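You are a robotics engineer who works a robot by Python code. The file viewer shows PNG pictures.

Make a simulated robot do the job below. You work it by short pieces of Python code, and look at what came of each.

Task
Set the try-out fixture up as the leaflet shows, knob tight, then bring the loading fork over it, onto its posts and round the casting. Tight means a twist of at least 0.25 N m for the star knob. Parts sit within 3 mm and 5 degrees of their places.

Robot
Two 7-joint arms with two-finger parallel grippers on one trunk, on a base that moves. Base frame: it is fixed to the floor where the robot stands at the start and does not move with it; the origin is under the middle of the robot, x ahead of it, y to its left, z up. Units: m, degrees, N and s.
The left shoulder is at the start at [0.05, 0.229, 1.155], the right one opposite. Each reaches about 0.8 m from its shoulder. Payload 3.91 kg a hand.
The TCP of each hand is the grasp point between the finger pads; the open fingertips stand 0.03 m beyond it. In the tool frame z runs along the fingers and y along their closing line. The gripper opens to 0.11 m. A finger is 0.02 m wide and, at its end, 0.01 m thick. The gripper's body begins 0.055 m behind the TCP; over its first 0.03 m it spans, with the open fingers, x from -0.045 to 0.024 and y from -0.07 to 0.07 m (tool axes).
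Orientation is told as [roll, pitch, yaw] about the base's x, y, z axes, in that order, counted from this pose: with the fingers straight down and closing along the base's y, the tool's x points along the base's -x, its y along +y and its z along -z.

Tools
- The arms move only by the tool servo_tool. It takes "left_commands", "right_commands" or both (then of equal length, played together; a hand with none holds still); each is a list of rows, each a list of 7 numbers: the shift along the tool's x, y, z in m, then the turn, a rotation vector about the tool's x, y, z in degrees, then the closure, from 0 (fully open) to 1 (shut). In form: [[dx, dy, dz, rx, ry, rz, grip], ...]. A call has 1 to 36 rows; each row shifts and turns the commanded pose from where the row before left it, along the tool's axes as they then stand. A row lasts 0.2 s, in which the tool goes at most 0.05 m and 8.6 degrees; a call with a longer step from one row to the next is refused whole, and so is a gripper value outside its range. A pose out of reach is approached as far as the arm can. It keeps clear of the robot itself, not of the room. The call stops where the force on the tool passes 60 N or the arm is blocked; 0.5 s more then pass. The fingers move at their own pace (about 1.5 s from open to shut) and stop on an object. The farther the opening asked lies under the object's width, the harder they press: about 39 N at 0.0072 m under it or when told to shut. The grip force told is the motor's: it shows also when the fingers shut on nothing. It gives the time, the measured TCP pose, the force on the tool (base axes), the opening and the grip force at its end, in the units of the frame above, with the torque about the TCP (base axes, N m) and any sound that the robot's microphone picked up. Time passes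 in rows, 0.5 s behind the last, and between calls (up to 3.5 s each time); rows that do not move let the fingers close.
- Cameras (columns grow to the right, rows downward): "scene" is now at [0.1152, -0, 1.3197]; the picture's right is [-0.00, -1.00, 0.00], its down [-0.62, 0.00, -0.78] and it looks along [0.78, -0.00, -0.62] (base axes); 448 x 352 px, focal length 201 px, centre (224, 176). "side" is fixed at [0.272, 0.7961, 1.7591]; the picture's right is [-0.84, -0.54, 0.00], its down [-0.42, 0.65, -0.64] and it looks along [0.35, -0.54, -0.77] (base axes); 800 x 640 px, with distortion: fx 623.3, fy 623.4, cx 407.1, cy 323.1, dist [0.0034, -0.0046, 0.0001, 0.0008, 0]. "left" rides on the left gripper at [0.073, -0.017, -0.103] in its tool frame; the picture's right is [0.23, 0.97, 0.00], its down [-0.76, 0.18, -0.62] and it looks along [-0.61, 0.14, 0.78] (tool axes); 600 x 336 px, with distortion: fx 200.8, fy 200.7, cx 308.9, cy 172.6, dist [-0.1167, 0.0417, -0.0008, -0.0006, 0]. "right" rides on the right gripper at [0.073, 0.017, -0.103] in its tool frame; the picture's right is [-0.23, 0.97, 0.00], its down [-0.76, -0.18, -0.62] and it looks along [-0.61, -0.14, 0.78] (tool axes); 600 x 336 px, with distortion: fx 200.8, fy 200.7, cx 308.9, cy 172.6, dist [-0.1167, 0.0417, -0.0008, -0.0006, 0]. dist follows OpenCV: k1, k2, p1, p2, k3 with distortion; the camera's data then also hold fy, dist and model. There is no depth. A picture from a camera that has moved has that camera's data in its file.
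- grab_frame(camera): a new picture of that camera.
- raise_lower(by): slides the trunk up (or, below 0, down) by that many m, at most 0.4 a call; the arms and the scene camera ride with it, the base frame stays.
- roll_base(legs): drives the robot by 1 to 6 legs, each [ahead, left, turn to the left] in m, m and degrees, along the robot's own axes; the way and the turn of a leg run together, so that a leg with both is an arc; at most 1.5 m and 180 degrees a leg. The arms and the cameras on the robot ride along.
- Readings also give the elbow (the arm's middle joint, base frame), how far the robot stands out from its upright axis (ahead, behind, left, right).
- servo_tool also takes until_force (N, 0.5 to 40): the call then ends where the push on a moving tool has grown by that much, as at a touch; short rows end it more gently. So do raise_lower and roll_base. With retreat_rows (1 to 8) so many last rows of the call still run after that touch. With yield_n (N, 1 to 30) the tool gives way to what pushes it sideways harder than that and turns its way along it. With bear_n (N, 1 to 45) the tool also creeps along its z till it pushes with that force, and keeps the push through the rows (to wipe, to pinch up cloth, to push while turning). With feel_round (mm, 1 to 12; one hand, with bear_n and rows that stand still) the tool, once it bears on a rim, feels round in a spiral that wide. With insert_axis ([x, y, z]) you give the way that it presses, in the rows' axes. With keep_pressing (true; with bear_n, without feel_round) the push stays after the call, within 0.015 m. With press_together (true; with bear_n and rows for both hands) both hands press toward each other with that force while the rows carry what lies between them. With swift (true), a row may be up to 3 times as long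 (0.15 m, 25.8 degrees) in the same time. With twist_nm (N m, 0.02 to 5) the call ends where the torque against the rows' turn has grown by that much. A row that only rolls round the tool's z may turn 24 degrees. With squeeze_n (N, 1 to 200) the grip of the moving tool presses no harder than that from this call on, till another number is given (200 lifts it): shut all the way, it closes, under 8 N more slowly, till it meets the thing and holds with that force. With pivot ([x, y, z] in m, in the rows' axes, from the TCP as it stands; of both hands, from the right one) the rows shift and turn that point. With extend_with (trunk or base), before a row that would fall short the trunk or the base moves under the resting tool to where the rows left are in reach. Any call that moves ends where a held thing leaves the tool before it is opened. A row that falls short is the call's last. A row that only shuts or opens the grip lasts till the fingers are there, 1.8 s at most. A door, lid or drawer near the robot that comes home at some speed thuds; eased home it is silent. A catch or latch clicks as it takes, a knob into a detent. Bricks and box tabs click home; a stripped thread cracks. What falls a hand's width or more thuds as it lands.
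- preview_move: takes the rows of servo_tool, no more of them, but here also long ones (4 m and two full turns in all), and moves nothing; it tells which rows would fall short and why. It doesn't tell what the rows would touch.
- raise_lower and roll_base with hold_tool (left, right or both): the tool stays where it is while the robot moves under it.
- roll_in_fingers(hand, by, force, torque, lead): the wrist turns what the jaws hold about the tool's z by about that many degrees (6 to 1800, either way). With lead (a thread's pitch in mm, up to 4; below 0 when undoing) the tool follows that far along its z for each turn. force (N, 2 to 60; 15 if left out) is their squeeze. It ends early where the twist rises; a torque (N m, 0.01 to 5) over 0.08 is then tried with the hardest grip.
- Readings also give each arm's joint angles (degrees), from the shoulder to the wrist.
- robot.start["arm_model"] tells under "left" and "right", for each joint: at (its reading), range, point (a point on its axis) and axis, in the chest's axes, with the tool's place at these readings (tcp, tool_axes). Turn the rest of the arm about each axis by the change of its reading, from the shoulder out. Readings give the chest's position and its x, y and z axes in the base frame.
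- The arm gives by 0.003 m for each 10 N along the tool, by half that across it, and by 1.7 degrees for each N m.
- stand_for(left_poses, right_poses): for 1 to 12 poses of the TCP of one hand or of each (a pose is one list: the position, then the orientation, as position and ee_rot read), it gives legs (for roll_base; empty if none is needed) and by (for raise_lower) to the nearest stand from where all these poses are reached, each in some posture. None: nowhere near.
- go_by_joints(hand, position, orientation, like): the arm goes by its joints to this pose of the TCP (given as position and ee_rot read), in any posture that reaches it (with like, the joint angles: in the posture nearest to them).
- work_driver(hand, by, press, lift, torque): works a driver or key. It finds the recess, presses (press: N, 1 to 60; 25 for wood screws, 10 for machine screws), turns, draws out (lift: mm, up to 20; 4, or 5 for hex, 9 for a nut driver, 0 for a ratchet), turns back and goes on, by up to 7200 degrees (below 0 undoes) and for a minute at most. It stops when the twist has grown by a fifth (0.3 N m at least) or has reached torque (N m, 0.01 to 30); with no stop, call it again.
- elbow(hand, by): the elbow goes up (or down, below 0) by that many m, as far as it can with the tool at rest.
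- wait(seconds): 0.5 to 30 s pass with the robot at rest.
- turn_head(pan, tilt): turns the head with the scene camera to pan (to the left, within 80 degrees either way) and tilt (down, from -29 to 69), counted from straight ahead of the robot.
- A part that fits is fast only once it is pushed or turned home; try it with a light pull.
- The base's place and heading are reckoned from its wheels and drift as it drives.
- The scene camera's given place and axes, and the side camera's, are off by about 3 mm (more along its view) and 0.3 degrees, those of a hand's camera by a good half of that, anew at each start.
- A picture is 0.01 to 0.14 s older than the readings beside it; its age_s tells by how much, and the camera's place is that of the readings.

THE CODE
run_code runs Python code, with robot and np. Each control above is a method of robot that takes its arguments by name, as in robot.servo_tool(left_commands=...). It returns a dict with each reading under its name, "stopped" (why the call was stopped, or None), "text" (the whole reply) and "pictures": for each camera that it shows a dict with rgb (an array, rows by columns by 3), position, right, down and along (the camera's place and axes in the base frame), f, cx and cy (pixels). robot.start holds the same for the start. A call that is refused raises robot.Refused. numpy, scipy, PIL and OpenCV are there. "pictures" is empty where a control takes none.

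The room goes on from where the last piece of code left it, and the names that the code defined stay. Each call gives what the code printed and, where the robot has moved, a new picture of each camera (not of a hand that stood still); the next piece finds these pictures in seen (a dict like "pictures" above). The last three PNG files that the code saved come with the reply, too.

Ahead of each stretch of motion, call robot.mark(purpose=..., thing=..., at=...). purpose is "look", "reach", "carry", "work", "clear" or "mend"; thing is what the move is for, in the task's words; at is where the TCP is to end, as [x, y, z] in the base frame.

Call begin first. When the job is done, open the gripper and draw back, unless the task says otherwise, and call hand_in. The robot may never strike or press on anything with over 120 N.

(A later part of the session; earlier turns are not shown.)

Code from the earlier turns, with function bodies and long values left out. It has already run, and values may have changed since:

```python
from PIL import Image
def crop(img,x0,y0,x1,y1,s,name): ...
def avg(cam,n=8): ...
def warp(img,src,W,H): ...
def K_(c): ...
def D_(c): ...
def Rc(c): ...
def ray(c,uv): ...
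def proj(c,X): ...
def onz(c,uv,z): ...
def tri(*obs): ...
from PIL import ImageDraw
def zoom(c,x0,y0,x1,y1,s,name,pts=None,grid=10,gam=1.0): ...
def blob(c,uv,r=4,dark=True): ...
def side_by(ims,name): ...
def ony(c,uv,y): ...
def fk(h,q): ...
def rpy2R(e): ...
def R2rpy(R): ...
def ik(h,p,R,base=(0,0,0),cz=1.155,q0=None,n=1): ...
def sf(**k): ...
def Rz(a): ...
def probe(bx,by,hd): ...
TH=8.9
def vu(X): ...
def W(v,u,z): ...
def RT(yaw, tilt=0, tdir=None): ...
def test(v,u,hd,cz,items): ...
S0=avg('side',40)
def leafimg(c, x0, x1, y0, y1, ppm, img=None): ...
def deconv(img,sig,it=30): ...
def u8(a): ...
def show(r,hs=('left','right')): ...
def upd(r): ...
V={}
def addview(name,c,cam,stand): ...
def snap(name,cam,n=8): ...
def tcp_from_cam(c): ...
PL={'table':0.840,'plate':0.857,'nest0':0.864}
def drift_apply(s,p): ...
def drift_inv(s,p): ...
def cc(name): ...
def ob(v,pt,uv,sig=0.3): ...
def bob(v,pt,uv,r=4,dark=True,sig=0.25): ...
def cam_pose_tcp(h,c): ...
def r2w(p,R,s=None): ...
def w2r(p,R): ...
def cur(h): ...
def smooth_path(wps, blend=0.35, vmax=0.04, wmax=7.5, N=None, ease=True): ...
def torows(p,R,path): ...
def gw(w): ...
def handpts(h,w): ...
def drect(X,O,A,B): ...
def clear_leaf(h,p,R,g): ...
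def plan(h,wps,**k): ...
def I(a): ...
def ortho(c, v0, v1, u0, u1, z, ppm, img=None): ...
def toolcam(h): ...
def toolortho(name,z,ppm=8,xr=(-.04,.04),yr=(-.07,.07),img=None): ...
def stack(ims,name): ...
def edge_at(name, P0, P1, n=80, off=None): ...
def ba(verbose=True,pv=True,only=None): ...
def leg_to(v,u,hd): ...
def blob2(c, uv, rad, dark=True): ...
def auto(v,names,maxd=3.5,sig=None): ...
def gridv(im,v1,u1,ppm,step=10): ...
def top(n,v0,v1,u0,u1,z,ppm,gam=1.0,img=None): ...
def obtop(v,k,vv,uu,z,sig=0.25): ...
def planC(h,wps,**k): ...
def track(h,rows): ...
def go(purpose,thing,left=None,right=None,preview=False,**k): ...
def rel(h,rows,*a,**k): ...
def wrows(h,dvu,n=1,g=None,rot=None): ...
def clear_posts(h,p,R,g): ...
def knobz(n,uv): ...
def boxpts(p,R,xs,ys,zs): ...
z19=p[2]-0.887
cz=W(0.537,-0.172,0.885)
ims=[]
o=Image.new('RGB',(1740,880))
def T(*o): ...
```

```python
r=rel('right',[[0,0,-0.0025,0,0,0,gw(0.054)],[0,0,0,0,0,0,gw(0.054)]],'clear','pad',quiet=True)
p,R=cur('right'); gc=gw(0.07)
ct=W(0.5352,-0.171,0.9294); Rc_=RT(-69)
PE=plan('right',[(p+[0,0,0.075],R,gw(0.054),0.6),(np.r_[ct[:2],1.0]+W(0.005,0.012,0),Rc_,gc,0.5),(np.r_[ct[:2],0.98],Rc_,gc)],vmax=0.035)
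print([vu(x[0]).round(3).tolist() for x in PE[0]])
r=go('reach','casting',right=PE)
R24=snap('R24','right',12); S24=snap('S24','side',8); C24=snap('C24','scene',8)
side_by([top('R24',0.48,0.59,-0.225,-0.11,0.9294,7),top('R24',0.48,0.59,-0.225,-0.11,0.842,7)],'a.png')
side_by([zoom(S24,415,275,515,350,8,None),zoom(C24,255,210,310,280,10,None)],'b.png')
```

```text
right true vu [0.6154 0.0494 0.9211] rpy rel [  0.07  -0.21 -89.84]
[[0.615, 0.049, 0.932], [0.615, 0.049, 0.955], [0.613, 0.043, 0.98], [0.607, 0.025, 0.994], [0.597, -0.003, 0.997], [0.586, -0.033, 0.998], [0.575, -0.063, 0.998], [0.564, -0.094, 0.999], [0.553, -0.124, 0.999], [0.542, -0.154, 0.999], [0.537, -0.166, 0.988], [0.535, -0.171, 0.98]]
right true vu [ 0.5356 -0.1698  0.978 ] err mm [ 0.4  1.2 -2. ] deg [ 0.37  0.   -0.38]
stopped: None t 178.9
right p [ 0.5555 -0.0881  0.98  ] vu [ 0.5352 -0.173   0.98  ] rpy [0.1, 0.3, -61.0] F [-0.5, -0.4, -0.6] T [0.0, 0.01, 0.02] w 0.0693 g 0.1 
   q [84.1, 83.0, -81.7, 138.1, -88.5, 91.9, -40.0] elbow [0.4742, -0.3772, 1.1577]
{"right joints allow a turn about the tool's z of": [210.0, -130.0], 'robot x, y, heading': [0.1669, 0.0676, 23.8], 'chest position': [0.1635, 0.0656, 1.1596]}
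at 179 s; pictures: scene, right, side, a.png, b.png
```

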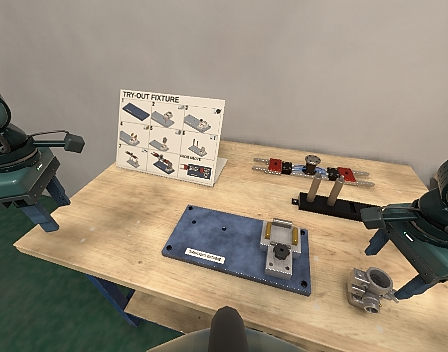

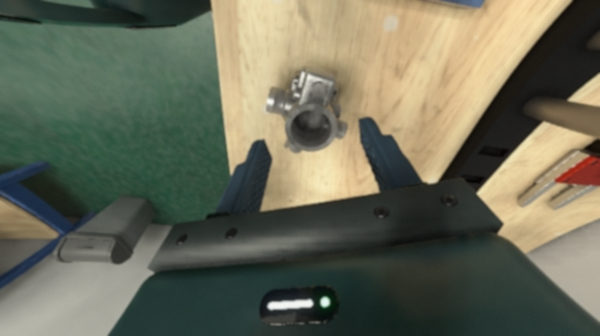

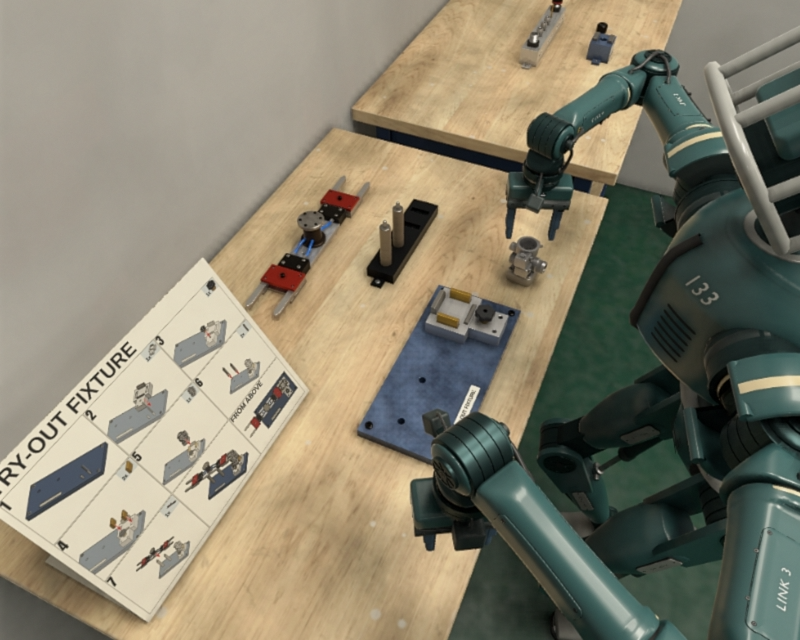

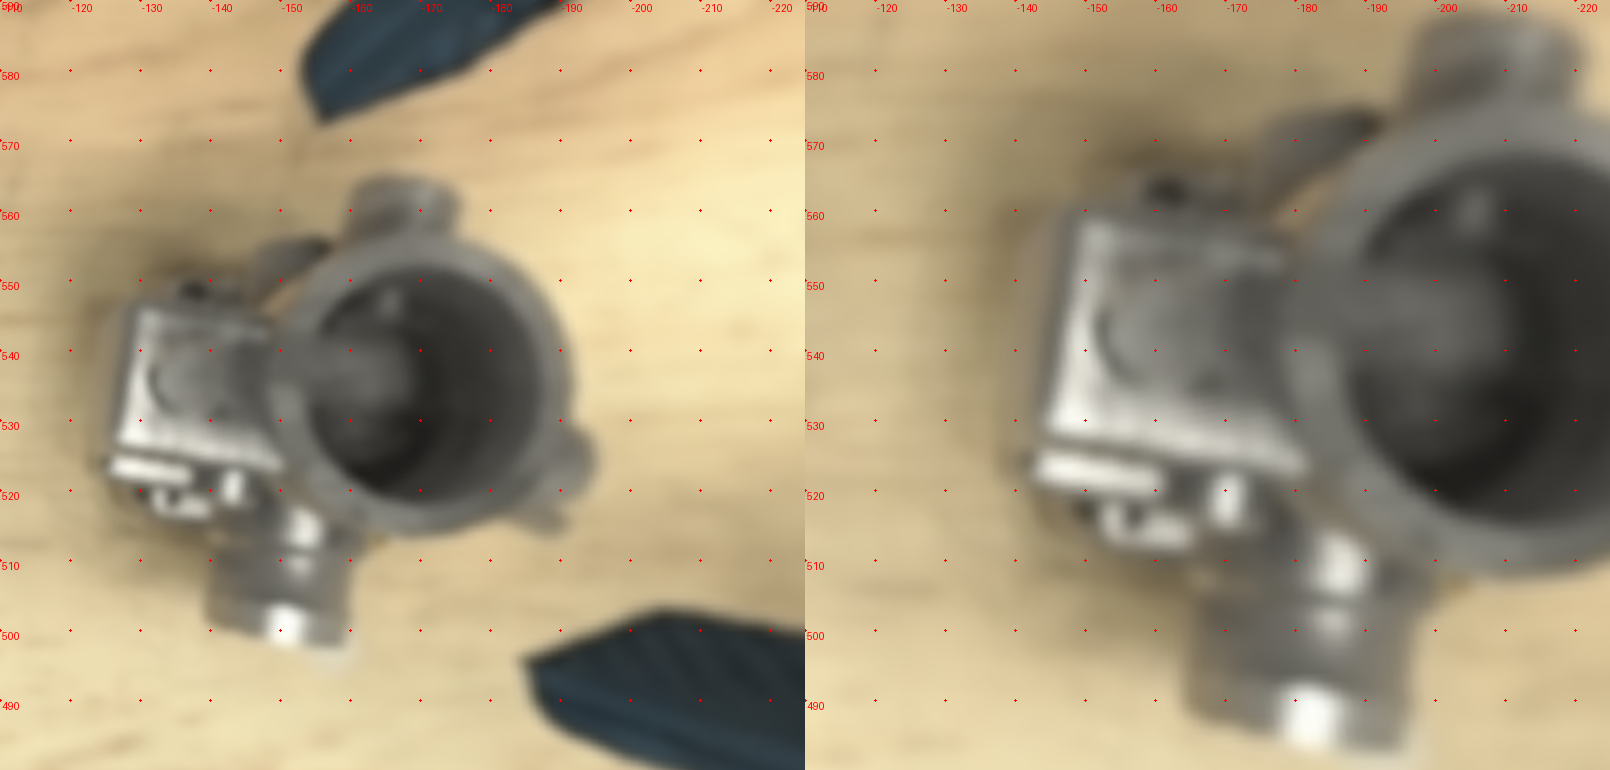

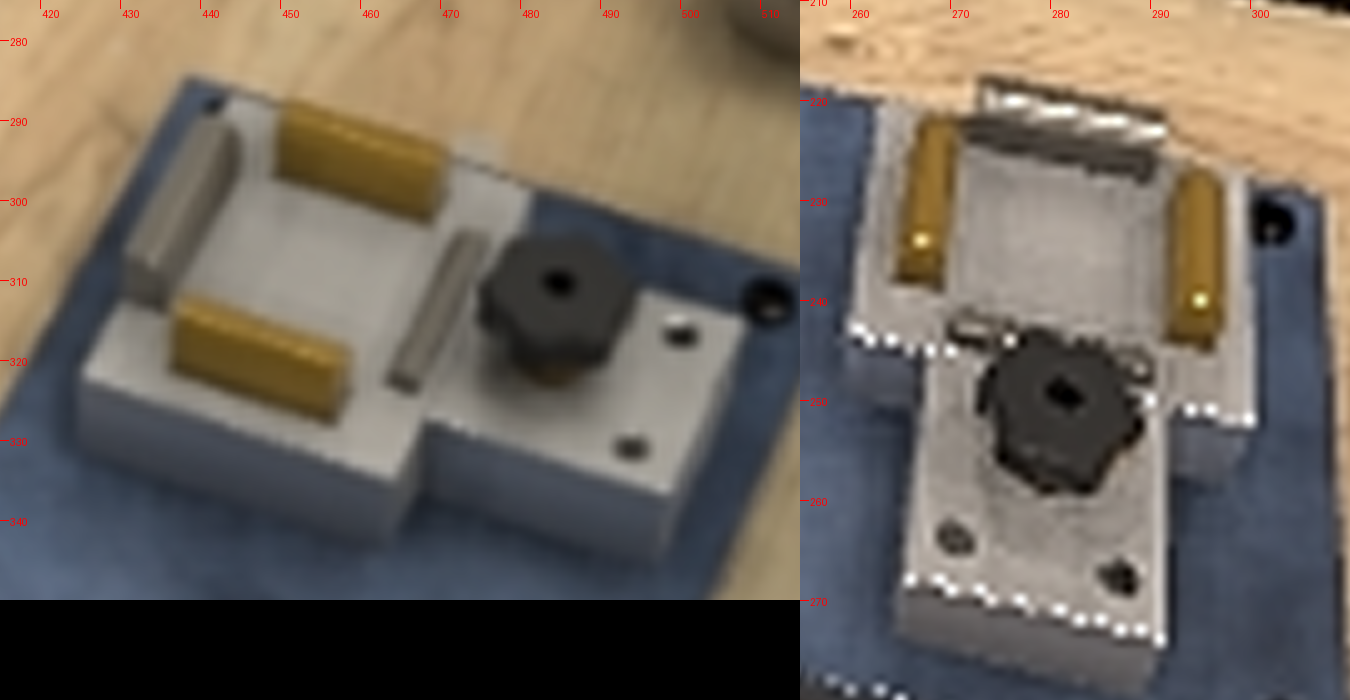

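```python
def rsq(c,a,b,yaw,z,r=0.005):
    o=[]
    for k,(sx,sy) in enumerate(((1,1),(-1,1),(-1,-1),(1,-1))):
        for t in np.radians(np.linspace(0,90,4)+90*k): o.append([sx*(a/2-r)+r*np.cos(t),sy*(b/2-r)+r*np.sin(t),0])
    o=np.array(o+[o[0]])@Rz(TH+yaw).T+[c[0],c[1],z]; return o
def overlay(n,polys,ctr,hw,s,gam=0.8):
    c=cc(n); u,v=proj(c,ctr); x0,y0=u-hw,v-hw*0.8; im=zoom(V[n],x0,y0,u+hw,v+hw*0.8,s,None,grid=0,gam=gam); d=ImageDraw.Draw(im)
    for Pp in polys:
        dense=np.concatenate([np.linspace(a,b,6) for a,b in zip(Pp,Pp[1:])]); uv=(proj(c,dense)-[x0,y0])*s
        d.line([tuple(x) for x in uv],fill=(0,255,0),width=1)
    d.text((4,4),n,fill=(255,0,0)); return im
def grid_save(ims,name,nc=3):
    w=max(i.width for i in ims);h=max(i.height for i in ims); o=Image.new('RGB',(w*nc,h*((len(ims)+nc-1)//nc)))
    for i,im in enumerate(ims): o.paste(im,((i%nc)*w,(i//nc)*h))
    o.save(name)
fc=W(0.5355,-0.170,0.85)
polys=[rsq(fc,0.052,0.052,-8.3,z) for z in (0.8395,0.8615)]
grid_save([overlay(n,polys,fc,hw,280/hw) for n,hw in (('R5',42),('R7',50),('L9',42),('S0',24),('C1',18),('C4',24),('L7',30),('L11',70),('R1',26))],'a.png')
```

```text
at 179 s; pictures: a.png
```

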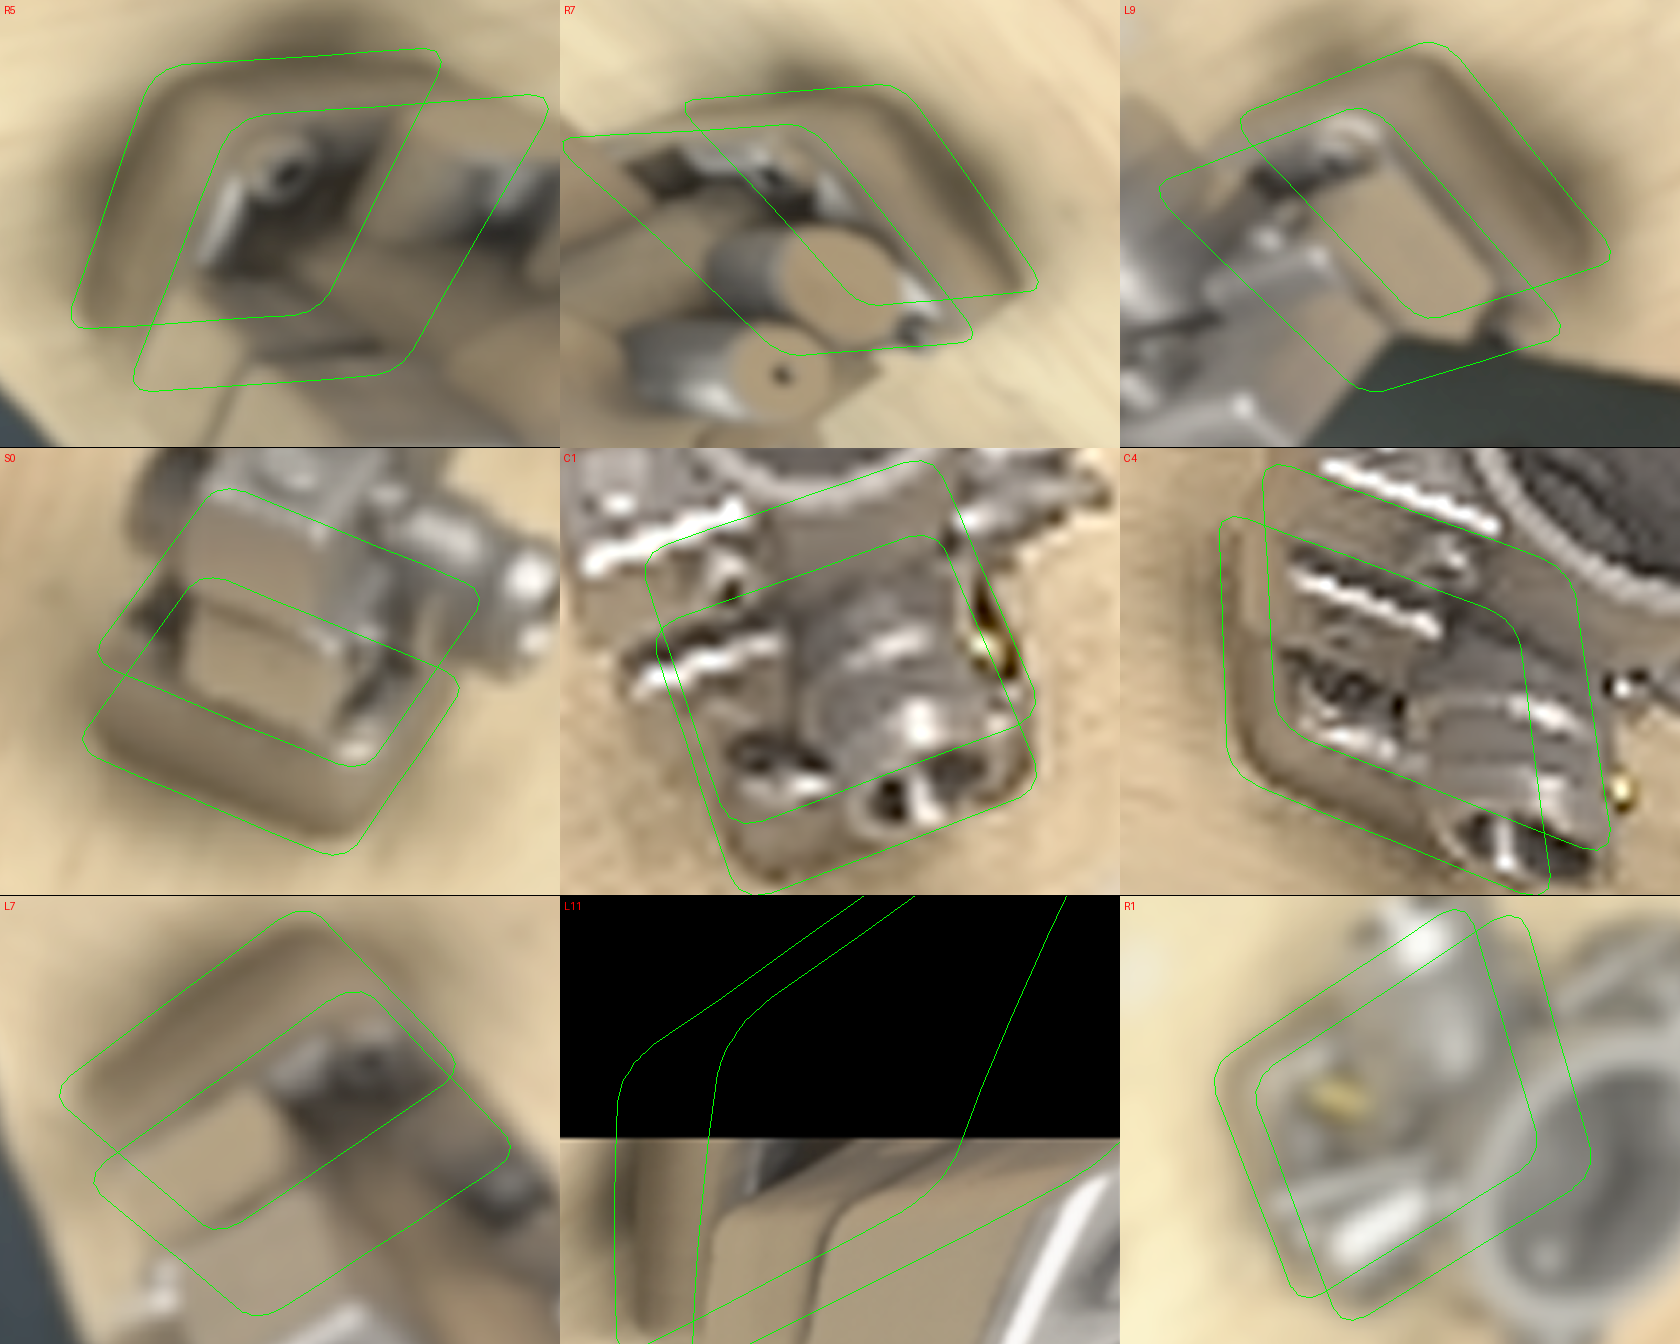

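```python
rows=wrows('right',[-0.0004,-0.0004,-0.012],1,g=gw(0.064))+wrows('right',[0,0,-0.016],1,g=gw(0.06))+wrows('right',[0,0,-0.006],1,g=gw(0.056))
r=rel('right',rows,'reach','casting',quiet=True); print(r['right_wrist_force'])
R25=snap('R25','right',8); p25=cur('right')
r=rel('right',[[0,0,0,0,0,0,1]])
R26=snap('R26','right',8); p,R=cur('right'); CG=(p.copy(),R.copy()); zc=p[2]-0.9294
side_by([toolortho(n,z,8,(-.04,.06),(-.05,.05)) for n,z in(('R25',p25[0][2]-0.9294),('R26',zc))],'a.png')
```

```text
right true vu [ 0.536  -0.1713  0.9455] rpy rel [  0.06   0.28 -69.06]
[0.2, 0.1, 0.3]
right true vu [ 0.5358 -0.1714  0.9456] rpy rel [  0.07   0.26 -69.08]
stopped: None t 181.1
right p [ 0.5552 -0.089   0.9451] vu [ 0.5347 -0.1738  0.9451] rpy [0.1, 0.3, -60.7] F [0.5, -0.2, 0.5] T [0.0, 0.03, 0.01] w 0.0401 g 38.8 
   q [79.3, 83.0, -84.8, 137.9, -94.8, 87.1, -40.6] elbow [0.4762, -0.3815, 1.151]
{"right joints allow a turn about the tool's z of": [210.0, -130.0], 'robot x, y, heading': [0.1669, 0.0676, 23.8], 'chest position': [0.1634, 0.0655, 1.1596]}
at 181 s; pictures: scene, right, side, a.png
```

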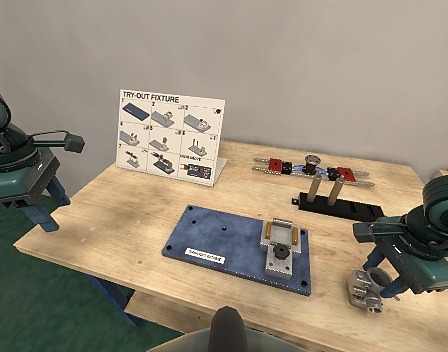

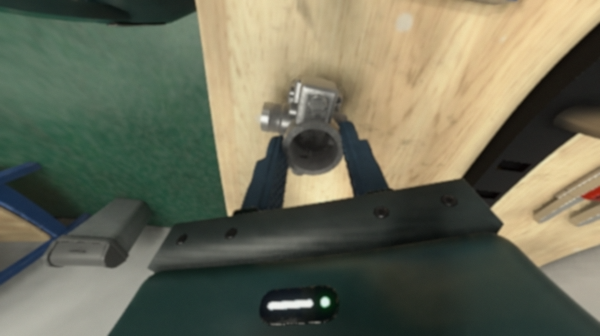

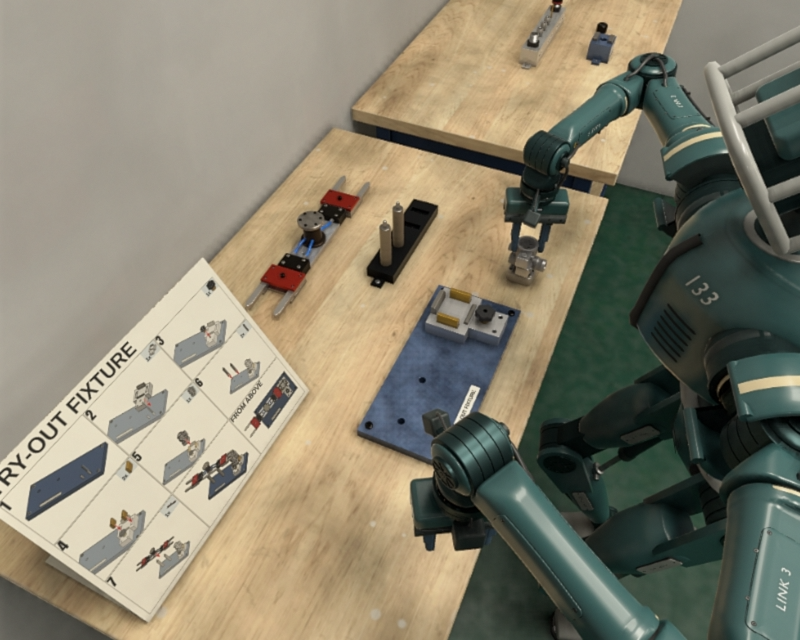

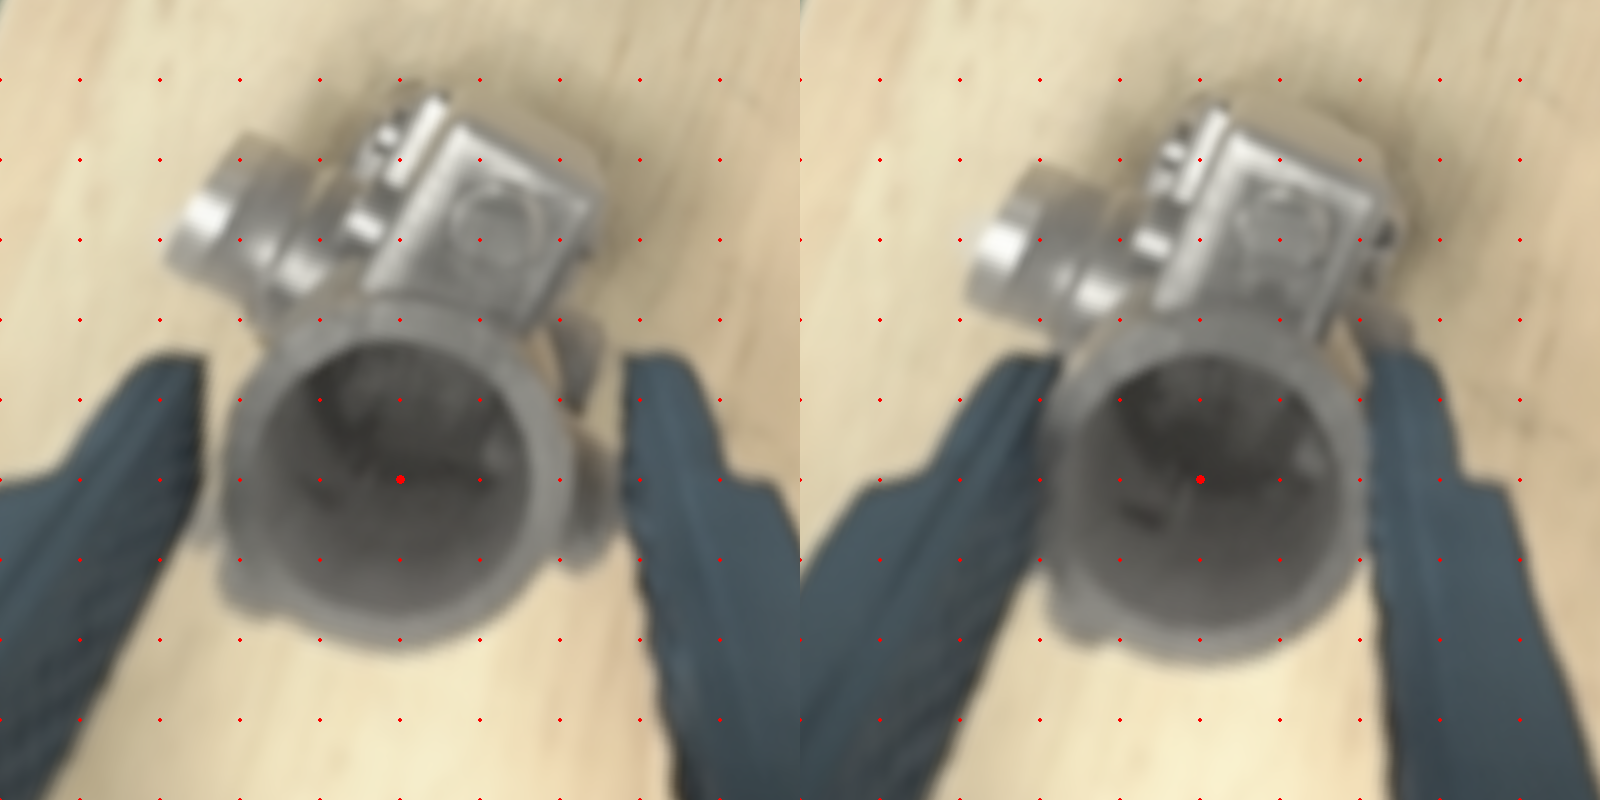

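```python
NC=W(0.6167,0.0122,0.888); Rq=RT(-247.6); hp=NC-Rq@np.array([-0.0013,0.001,0]); hp[2]=1.02
p,R=cur('right')
PF=plan('right',[(p+[0,0,0.07],RT(-78),1,0.7),(W(0.585,-0.085,1.045),RT(-160),1,0.9),(hp+[0,0,0.02]+W(0,-0.005,0),RT(-243),1,0.9),(hp,Rq,1)],wmax=8.0,vmax=0.035)
print([vu(x[0]).round(3).tolist() for x in PF[0]]); print(max(np.linalg.norm(x[3:6]) for x in PF[1]))
pv=robot.preview_move(right_commands=PF[1])['text']; print(pv)
assert 'every row' in pv
r=go('carry','casting',right=PF)
R27=snap('R27','right',12); S27=snap('S27','side',8); C27=snap('C27','scene',8)
side_by([toolortho('R27',zc,8,(-.04,.06),(-.05,.05)),top('R27',0.56,0.675,-0.06,0.07,PL['nest'],7)],'a.png')
side_by([zoom(S27,415,240,515,350,7,None),zoom(C27,255,190,320,270,10,None)],'b.png')
```

```text
[[0.536, -0.171, 0.957], [0.536, -0.171, 0.98], [0.537, -0.169, 1.004], [0.541, -0.163, 1.017], [0.545, -0.155, 1.021], [0.55, -0.147, 1.024], [0.554, -0.139, 1.026], [0.558, -0.131, 1.028], [0.563, -0.122, 1.03], [0.567, -0.114, 1.032], [0.571, -0.106, 1.034], [0.575, -0.097, 1.035], [0.579, -0.089, 1.037], [0.583, -0.081, 1.038], [0.587, -0.072, 1.039], [0.59, -0.064, 1.04], [0.594, -0.055, 1.04], [0.598, -0.047, 1.041], [0.601, -0.039, 1.041], [0.604, -0.03, 1.041], [0.608, -0.022, 1.041], [0.611, -0.013, 1.041], [0.614, -0.005, 1.041], [0.617, 0.004, 1.039], [0.618, 0.009, 1.029], [0.618, 0.011, 1.02]]
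7.756588523128003
every row is in reach
right true vu [0.6177 0.0129 1.0189] err mm [-0.4  1.5 -1.1] deg [-0.2   0.04 -0.07]
stopped: None t 186.7
right p [0.6085 0.1038 1.0179] vu [0.6172 0.0084 1.0179] rpy [0.1, 0.1, 120.6] F [-0.6, 0.0, -1.7] T [-0.02, 0.02, -0.02] w 0.0401 g 38.9 
   q [93.4, 40.9, -86.4, 109.6, -85.6, 94.7, 152.0] elbow [0.6024, -0.1972, 1.183]
{"right joints allow a turn about the tool's z of": [20.0, -320.0], 'robot x, y, heading': [0.1669, 0.0676, 23.8], 'chest position': [0.1646, 0.0669, 1.1657]}
at 187 s; pictures: scene, right, side, a.png, b.png
```

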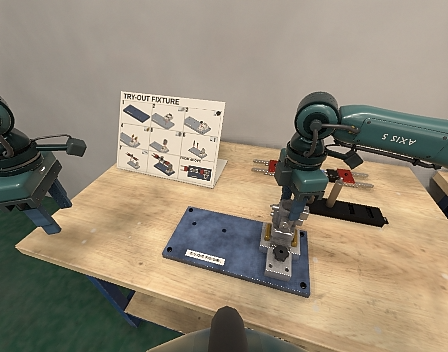

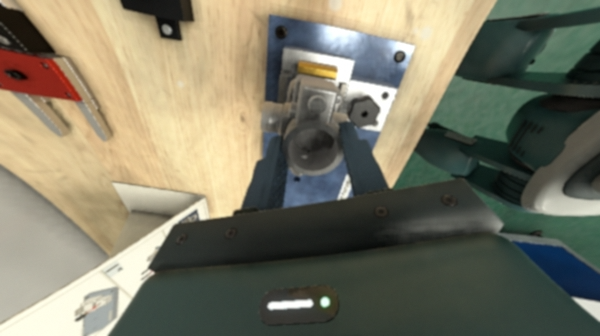

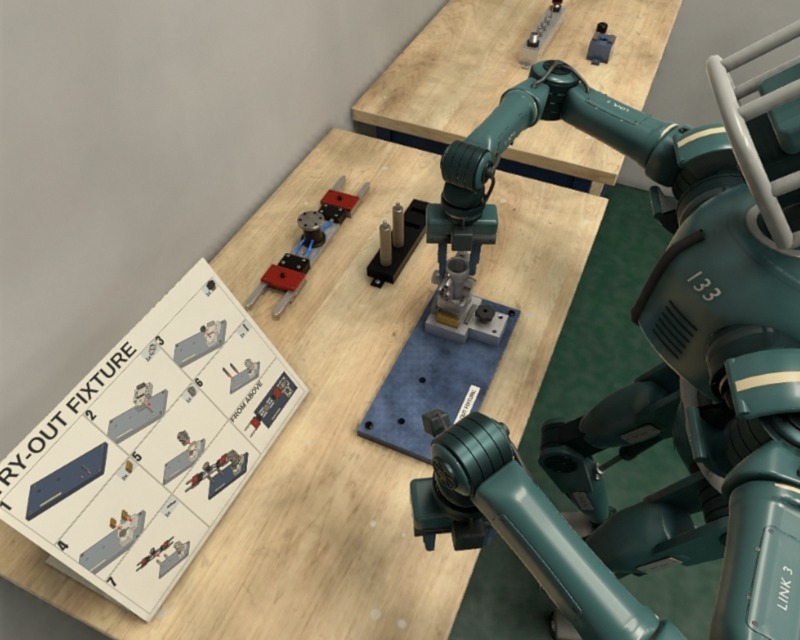

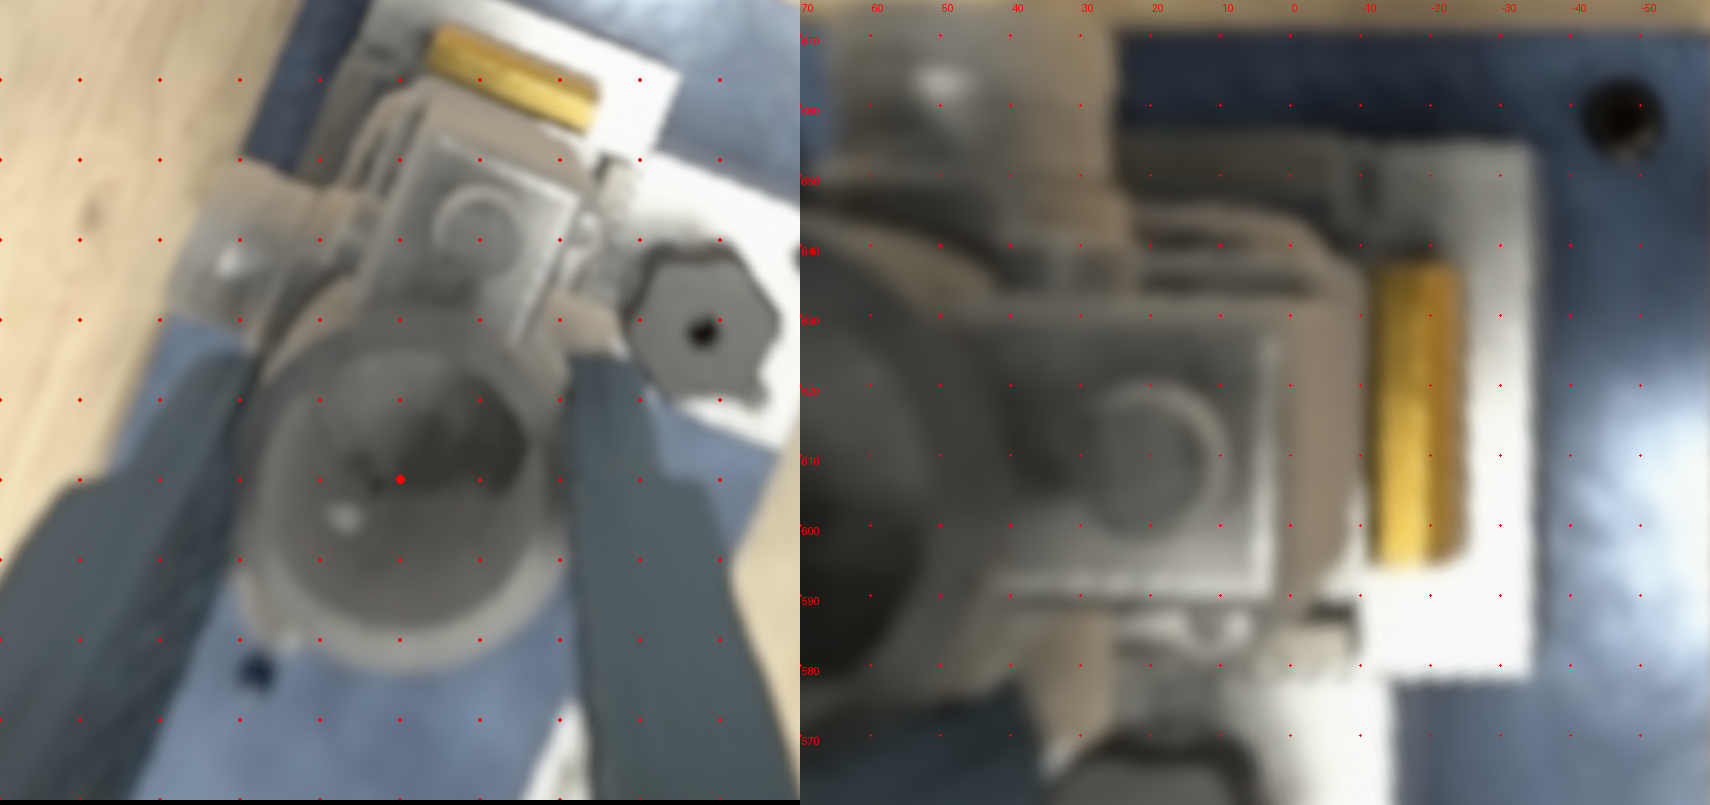

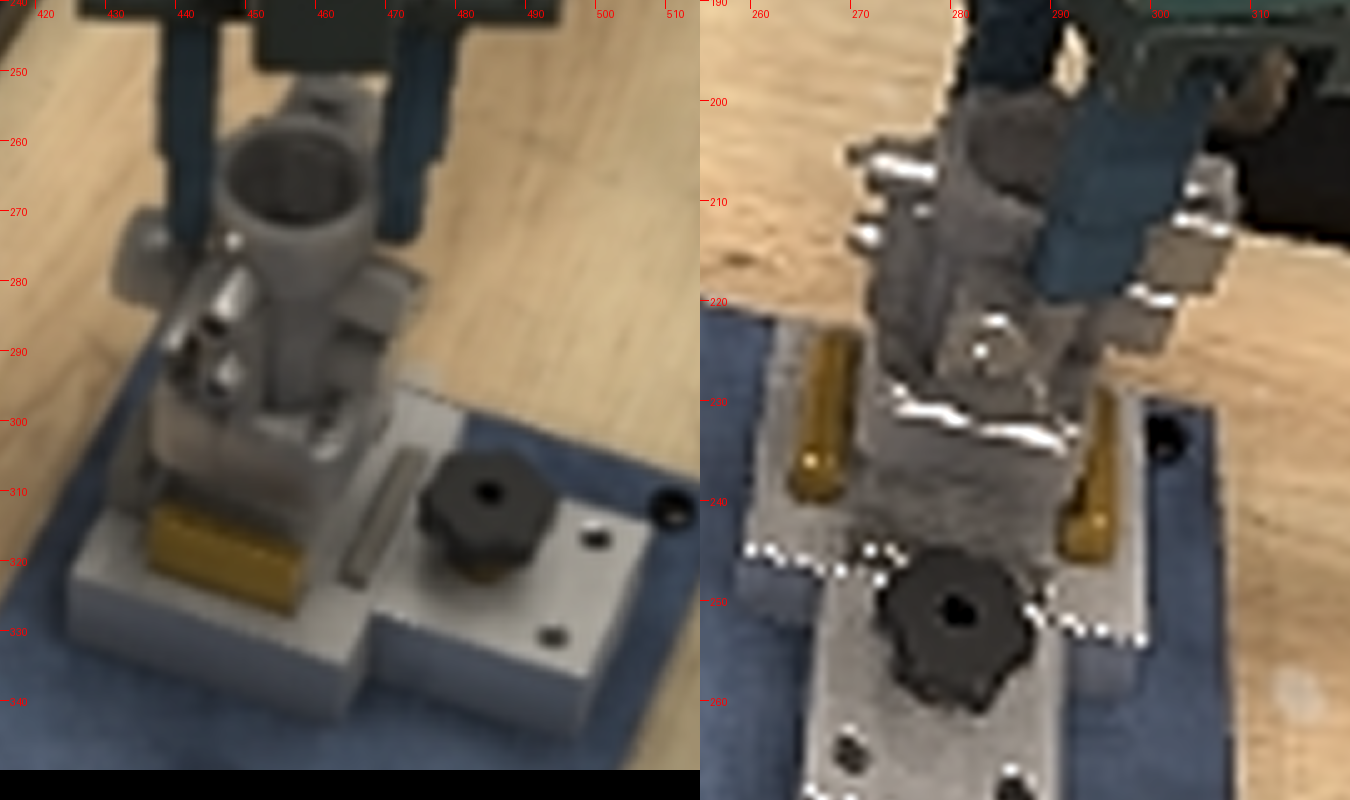

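```python
p,R=cur('right'); fcx=p+R@[-0.0013,0.001,0]; zb=p[2]-0.1062
polys=[rsq(fcx,0.051,0.051,0,z) for z in (zb,zb+0.022)]+[rsq(W(0.6163,0.0134,0),0.076,0.096,0,0.888,0.0005)]
polys2=[rsq(fcx-W(0,0.0012,0),0.051,0.051,0,z) for z in (zb,zb+0.022)]+[rsq(NC,0.076,0.096,0,0.888,0.0005)]
ctr=np.r_[fcx[:2],zb]
grid_save([overlay('R27',polys,ctr,50,5.6),overlay('S27',polys2,ctr,35,8),overlay('C27',polys2,ctr,25,11.2)],'a.png')
```

```text
at 187 s; pictures: a.png
```

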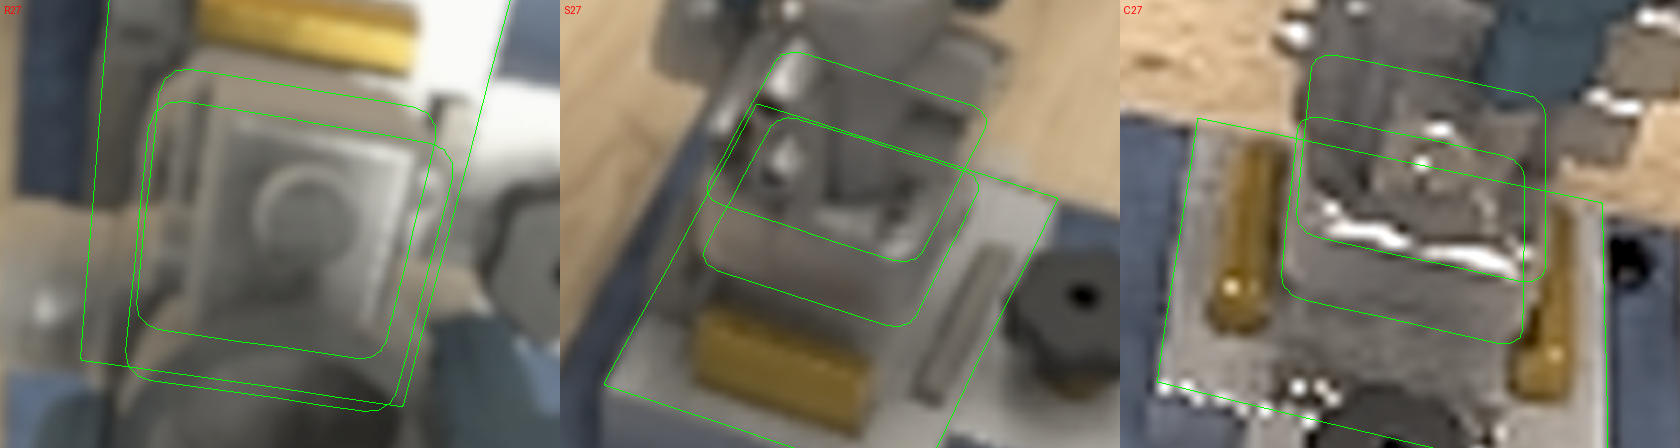

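```python
dv=deconv(R27['f32'],1.0,15)
side_by([top('R27',0.575,0.66,-0.03,0.05,zb+0.002,9,gam=0.8,img=dv),top('S27',0.575,0.66,-0.02,0.06,zb+0.002,9,gam=0.7,img=deconv(S27['f32'],0.8,15))],'a.png')
side_by([top('R24',0.495,0.58,-0.21,-0.13,0.8415,9,gam=0.8,img=deconv(R24['f32'],1.0,15)),top('S0',0.495,0.58,-0.21,-0.13,0.8415,9,gam=0.7,img=deconv(S0['f32'],0.8,15))],'b.png')
```

```text
at 187 s; pictures: a.png, b.png
```

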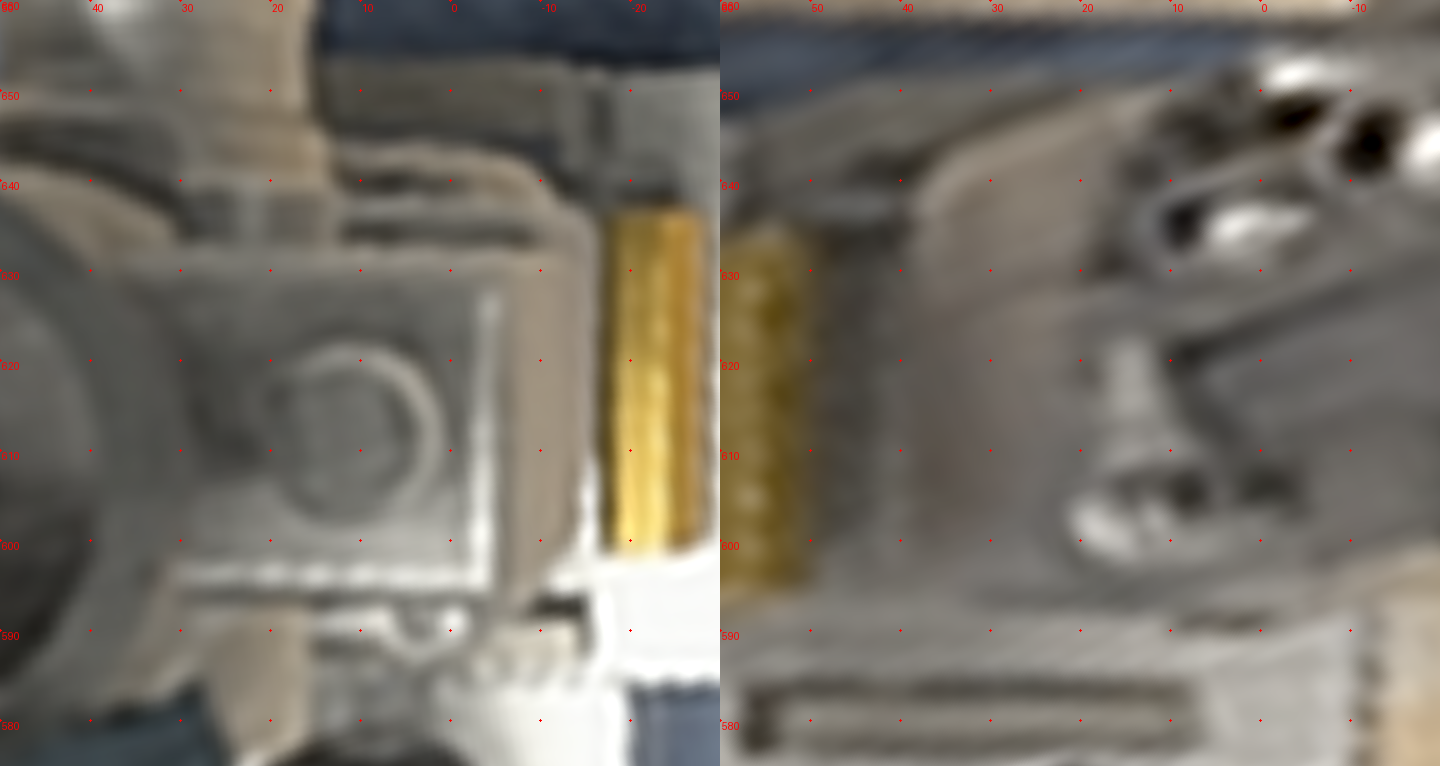

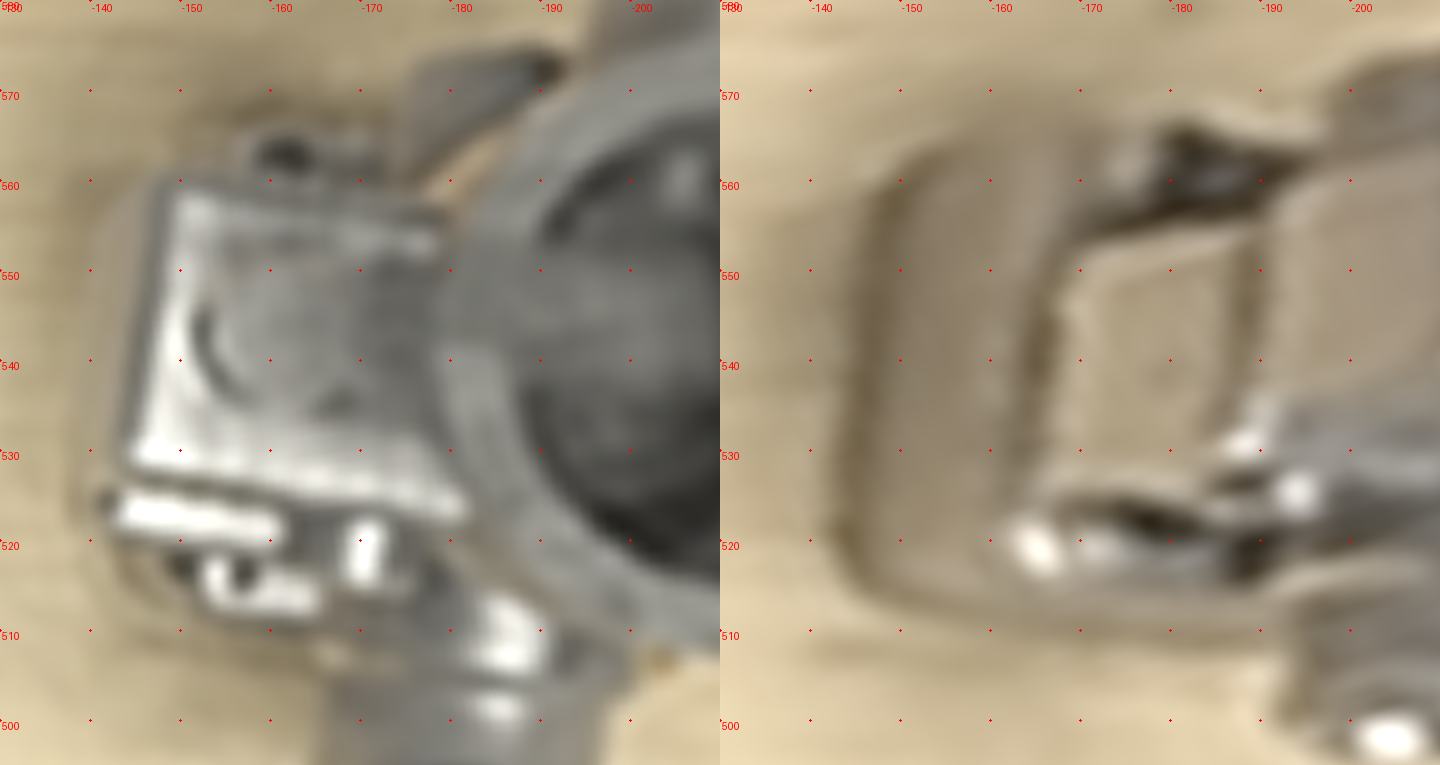

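```python
rows=wrows('right',[-0.0004,-0.0002,-0.004],1)+wrows('right',[0,0,-0.024],6)
r=rel('right',rows,'carry','casting',until_force=5)
R28=snap('R28','right',8); S28=snap('S28','side',8); C28=snap('C28','scene',8)
side_by([zoom(S28,415,250,515,350,7,None),zoom(C28,255,200,320,270,10,None)],'b.png')
```

```text
right true vu [0.6174 0.0116 0.994 ] rpy rel [  0.16   0.1  112.51]
stopped: stopped in row 7 (right hand): the force on the tool changed by as much as was asked; the commanded pose now lies on the row's line, as far along as the tool got t 188.8
right p [0.6094 0.1021 0.9929] vu [0.6179 0.0066 0.9929] rpy [0.2, 0.0, 120.8] F [-0.4, 0.3, -2.5] T [-0.02, 0.11, 0.03] w 0.0401 g 38.6 
   q [90.7, 41.2, -87.9, 110.1, -88.4, 92.4, 151.9] elbow [0.6026, -0.1986, 1.1724]
{"right joints allow a turn about the tool's z of": [20.0, -320.0], 'robot x, y, heading': [0.167, 0.0676, 23.8], 'chest position': [0.1645, 0.0668, 1.1657], 'stopped in row 7 (right hand)': "the force on the tool changed by as much as was asked; the commanded pose now lies on the row's line, as far along as the tool got"}
at 189 s; pictures: scene, right, side, b.png
```

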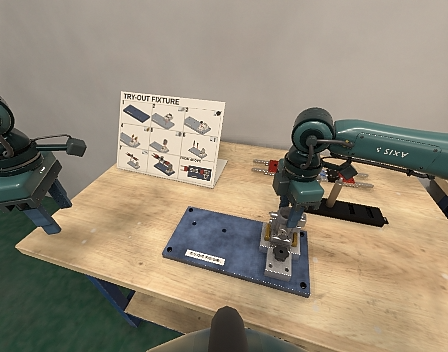

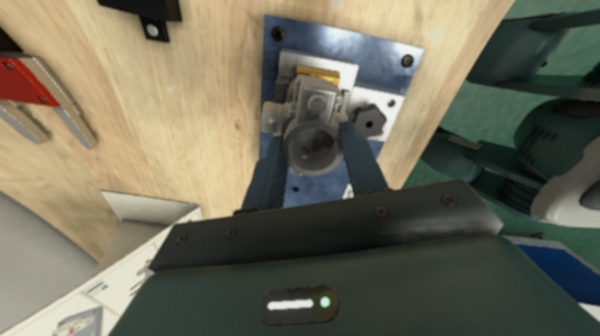

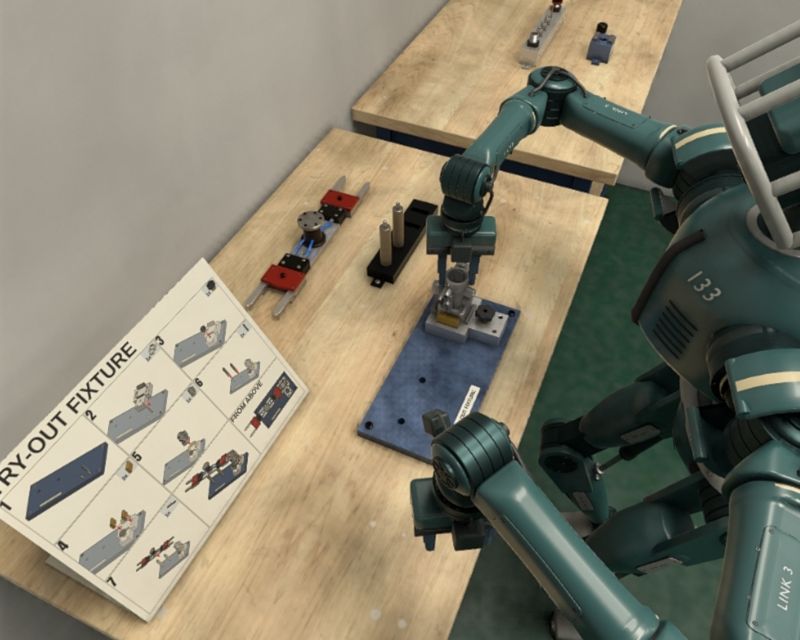

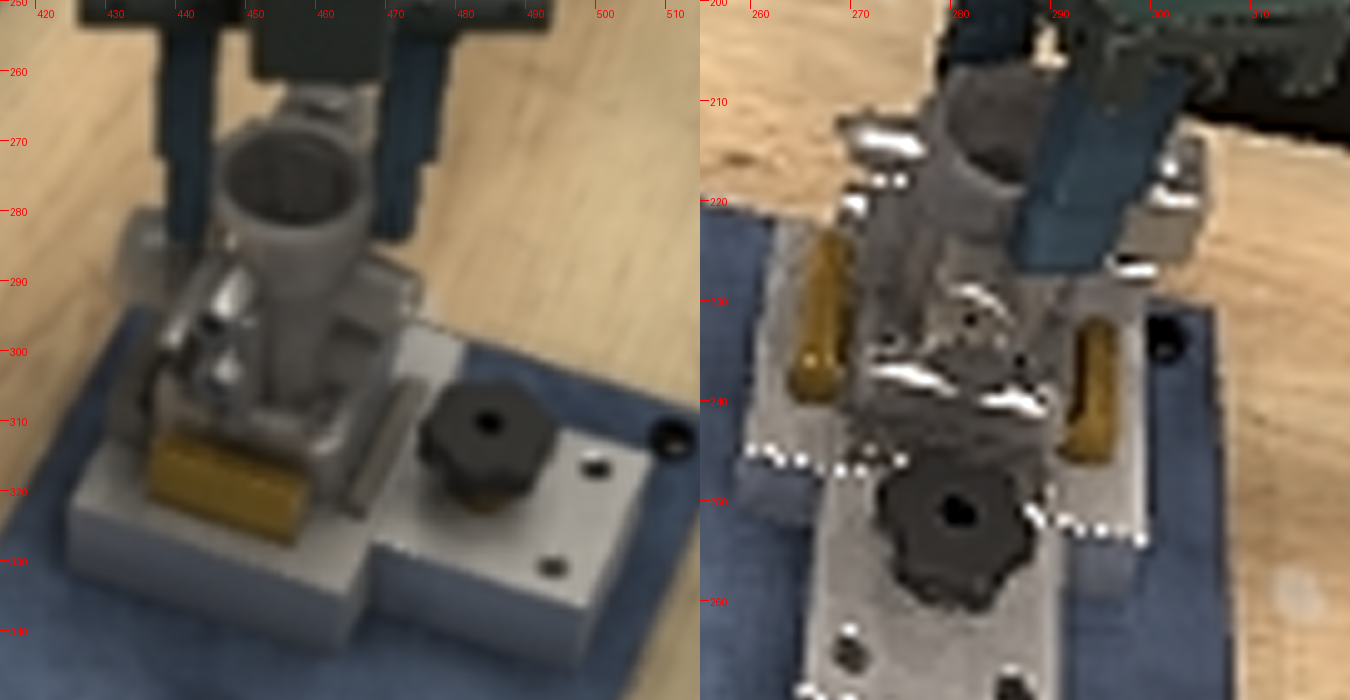

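```python
print('post2 tip',T(('R11',(271.3,57.3)),('R12',(219.5,80)),('S0',(397.4,202.3))))
print('post2 shoulder',T(('R11',(276,51.3)),('R12',(245,57.5)),('S0',(397.4,208))))
side_by([top(n,0.77,0.825,-0.16,-0.045,0.958,7) for n in('R11','S0')],'a.png')
pp_=[W(0.7965,-0.0735,0),W(0.7965,-0.1335,0)]
def circ(c,r,z): return np.array([[c[0]+r*np.cos(t),c[1]+r*np.sin(t),z] for t in np.linspace(0,2*np.pi,25)])
polys=[circ(q,r_,z) for q in pp_ for r_,z in((0.01,0.861),(0.01,0.958),(0.002,0.972))]
grid_save([overlay(n,polys,W(0.7965,-0.1,0.915),hw,280/hw) for n,hw in (('R14',75),('S0',45),('C4',30),('R2',35),('L1',40),('R1',45))],'b.png')
```

```text
post2 tip (array([ 0.7958, -0.1333,  0.9729]), [[0.1, 0.5], [0.0, -1.9], [0.1, -0.0]])
post2 shoulder (array([ 0.796 , -0.1327,  0.9587]), [[0.5, -0.1], [-1.7, 1.4], [-0.1, 0.1]])
at 189 s; pictures: a.png, b.png
```

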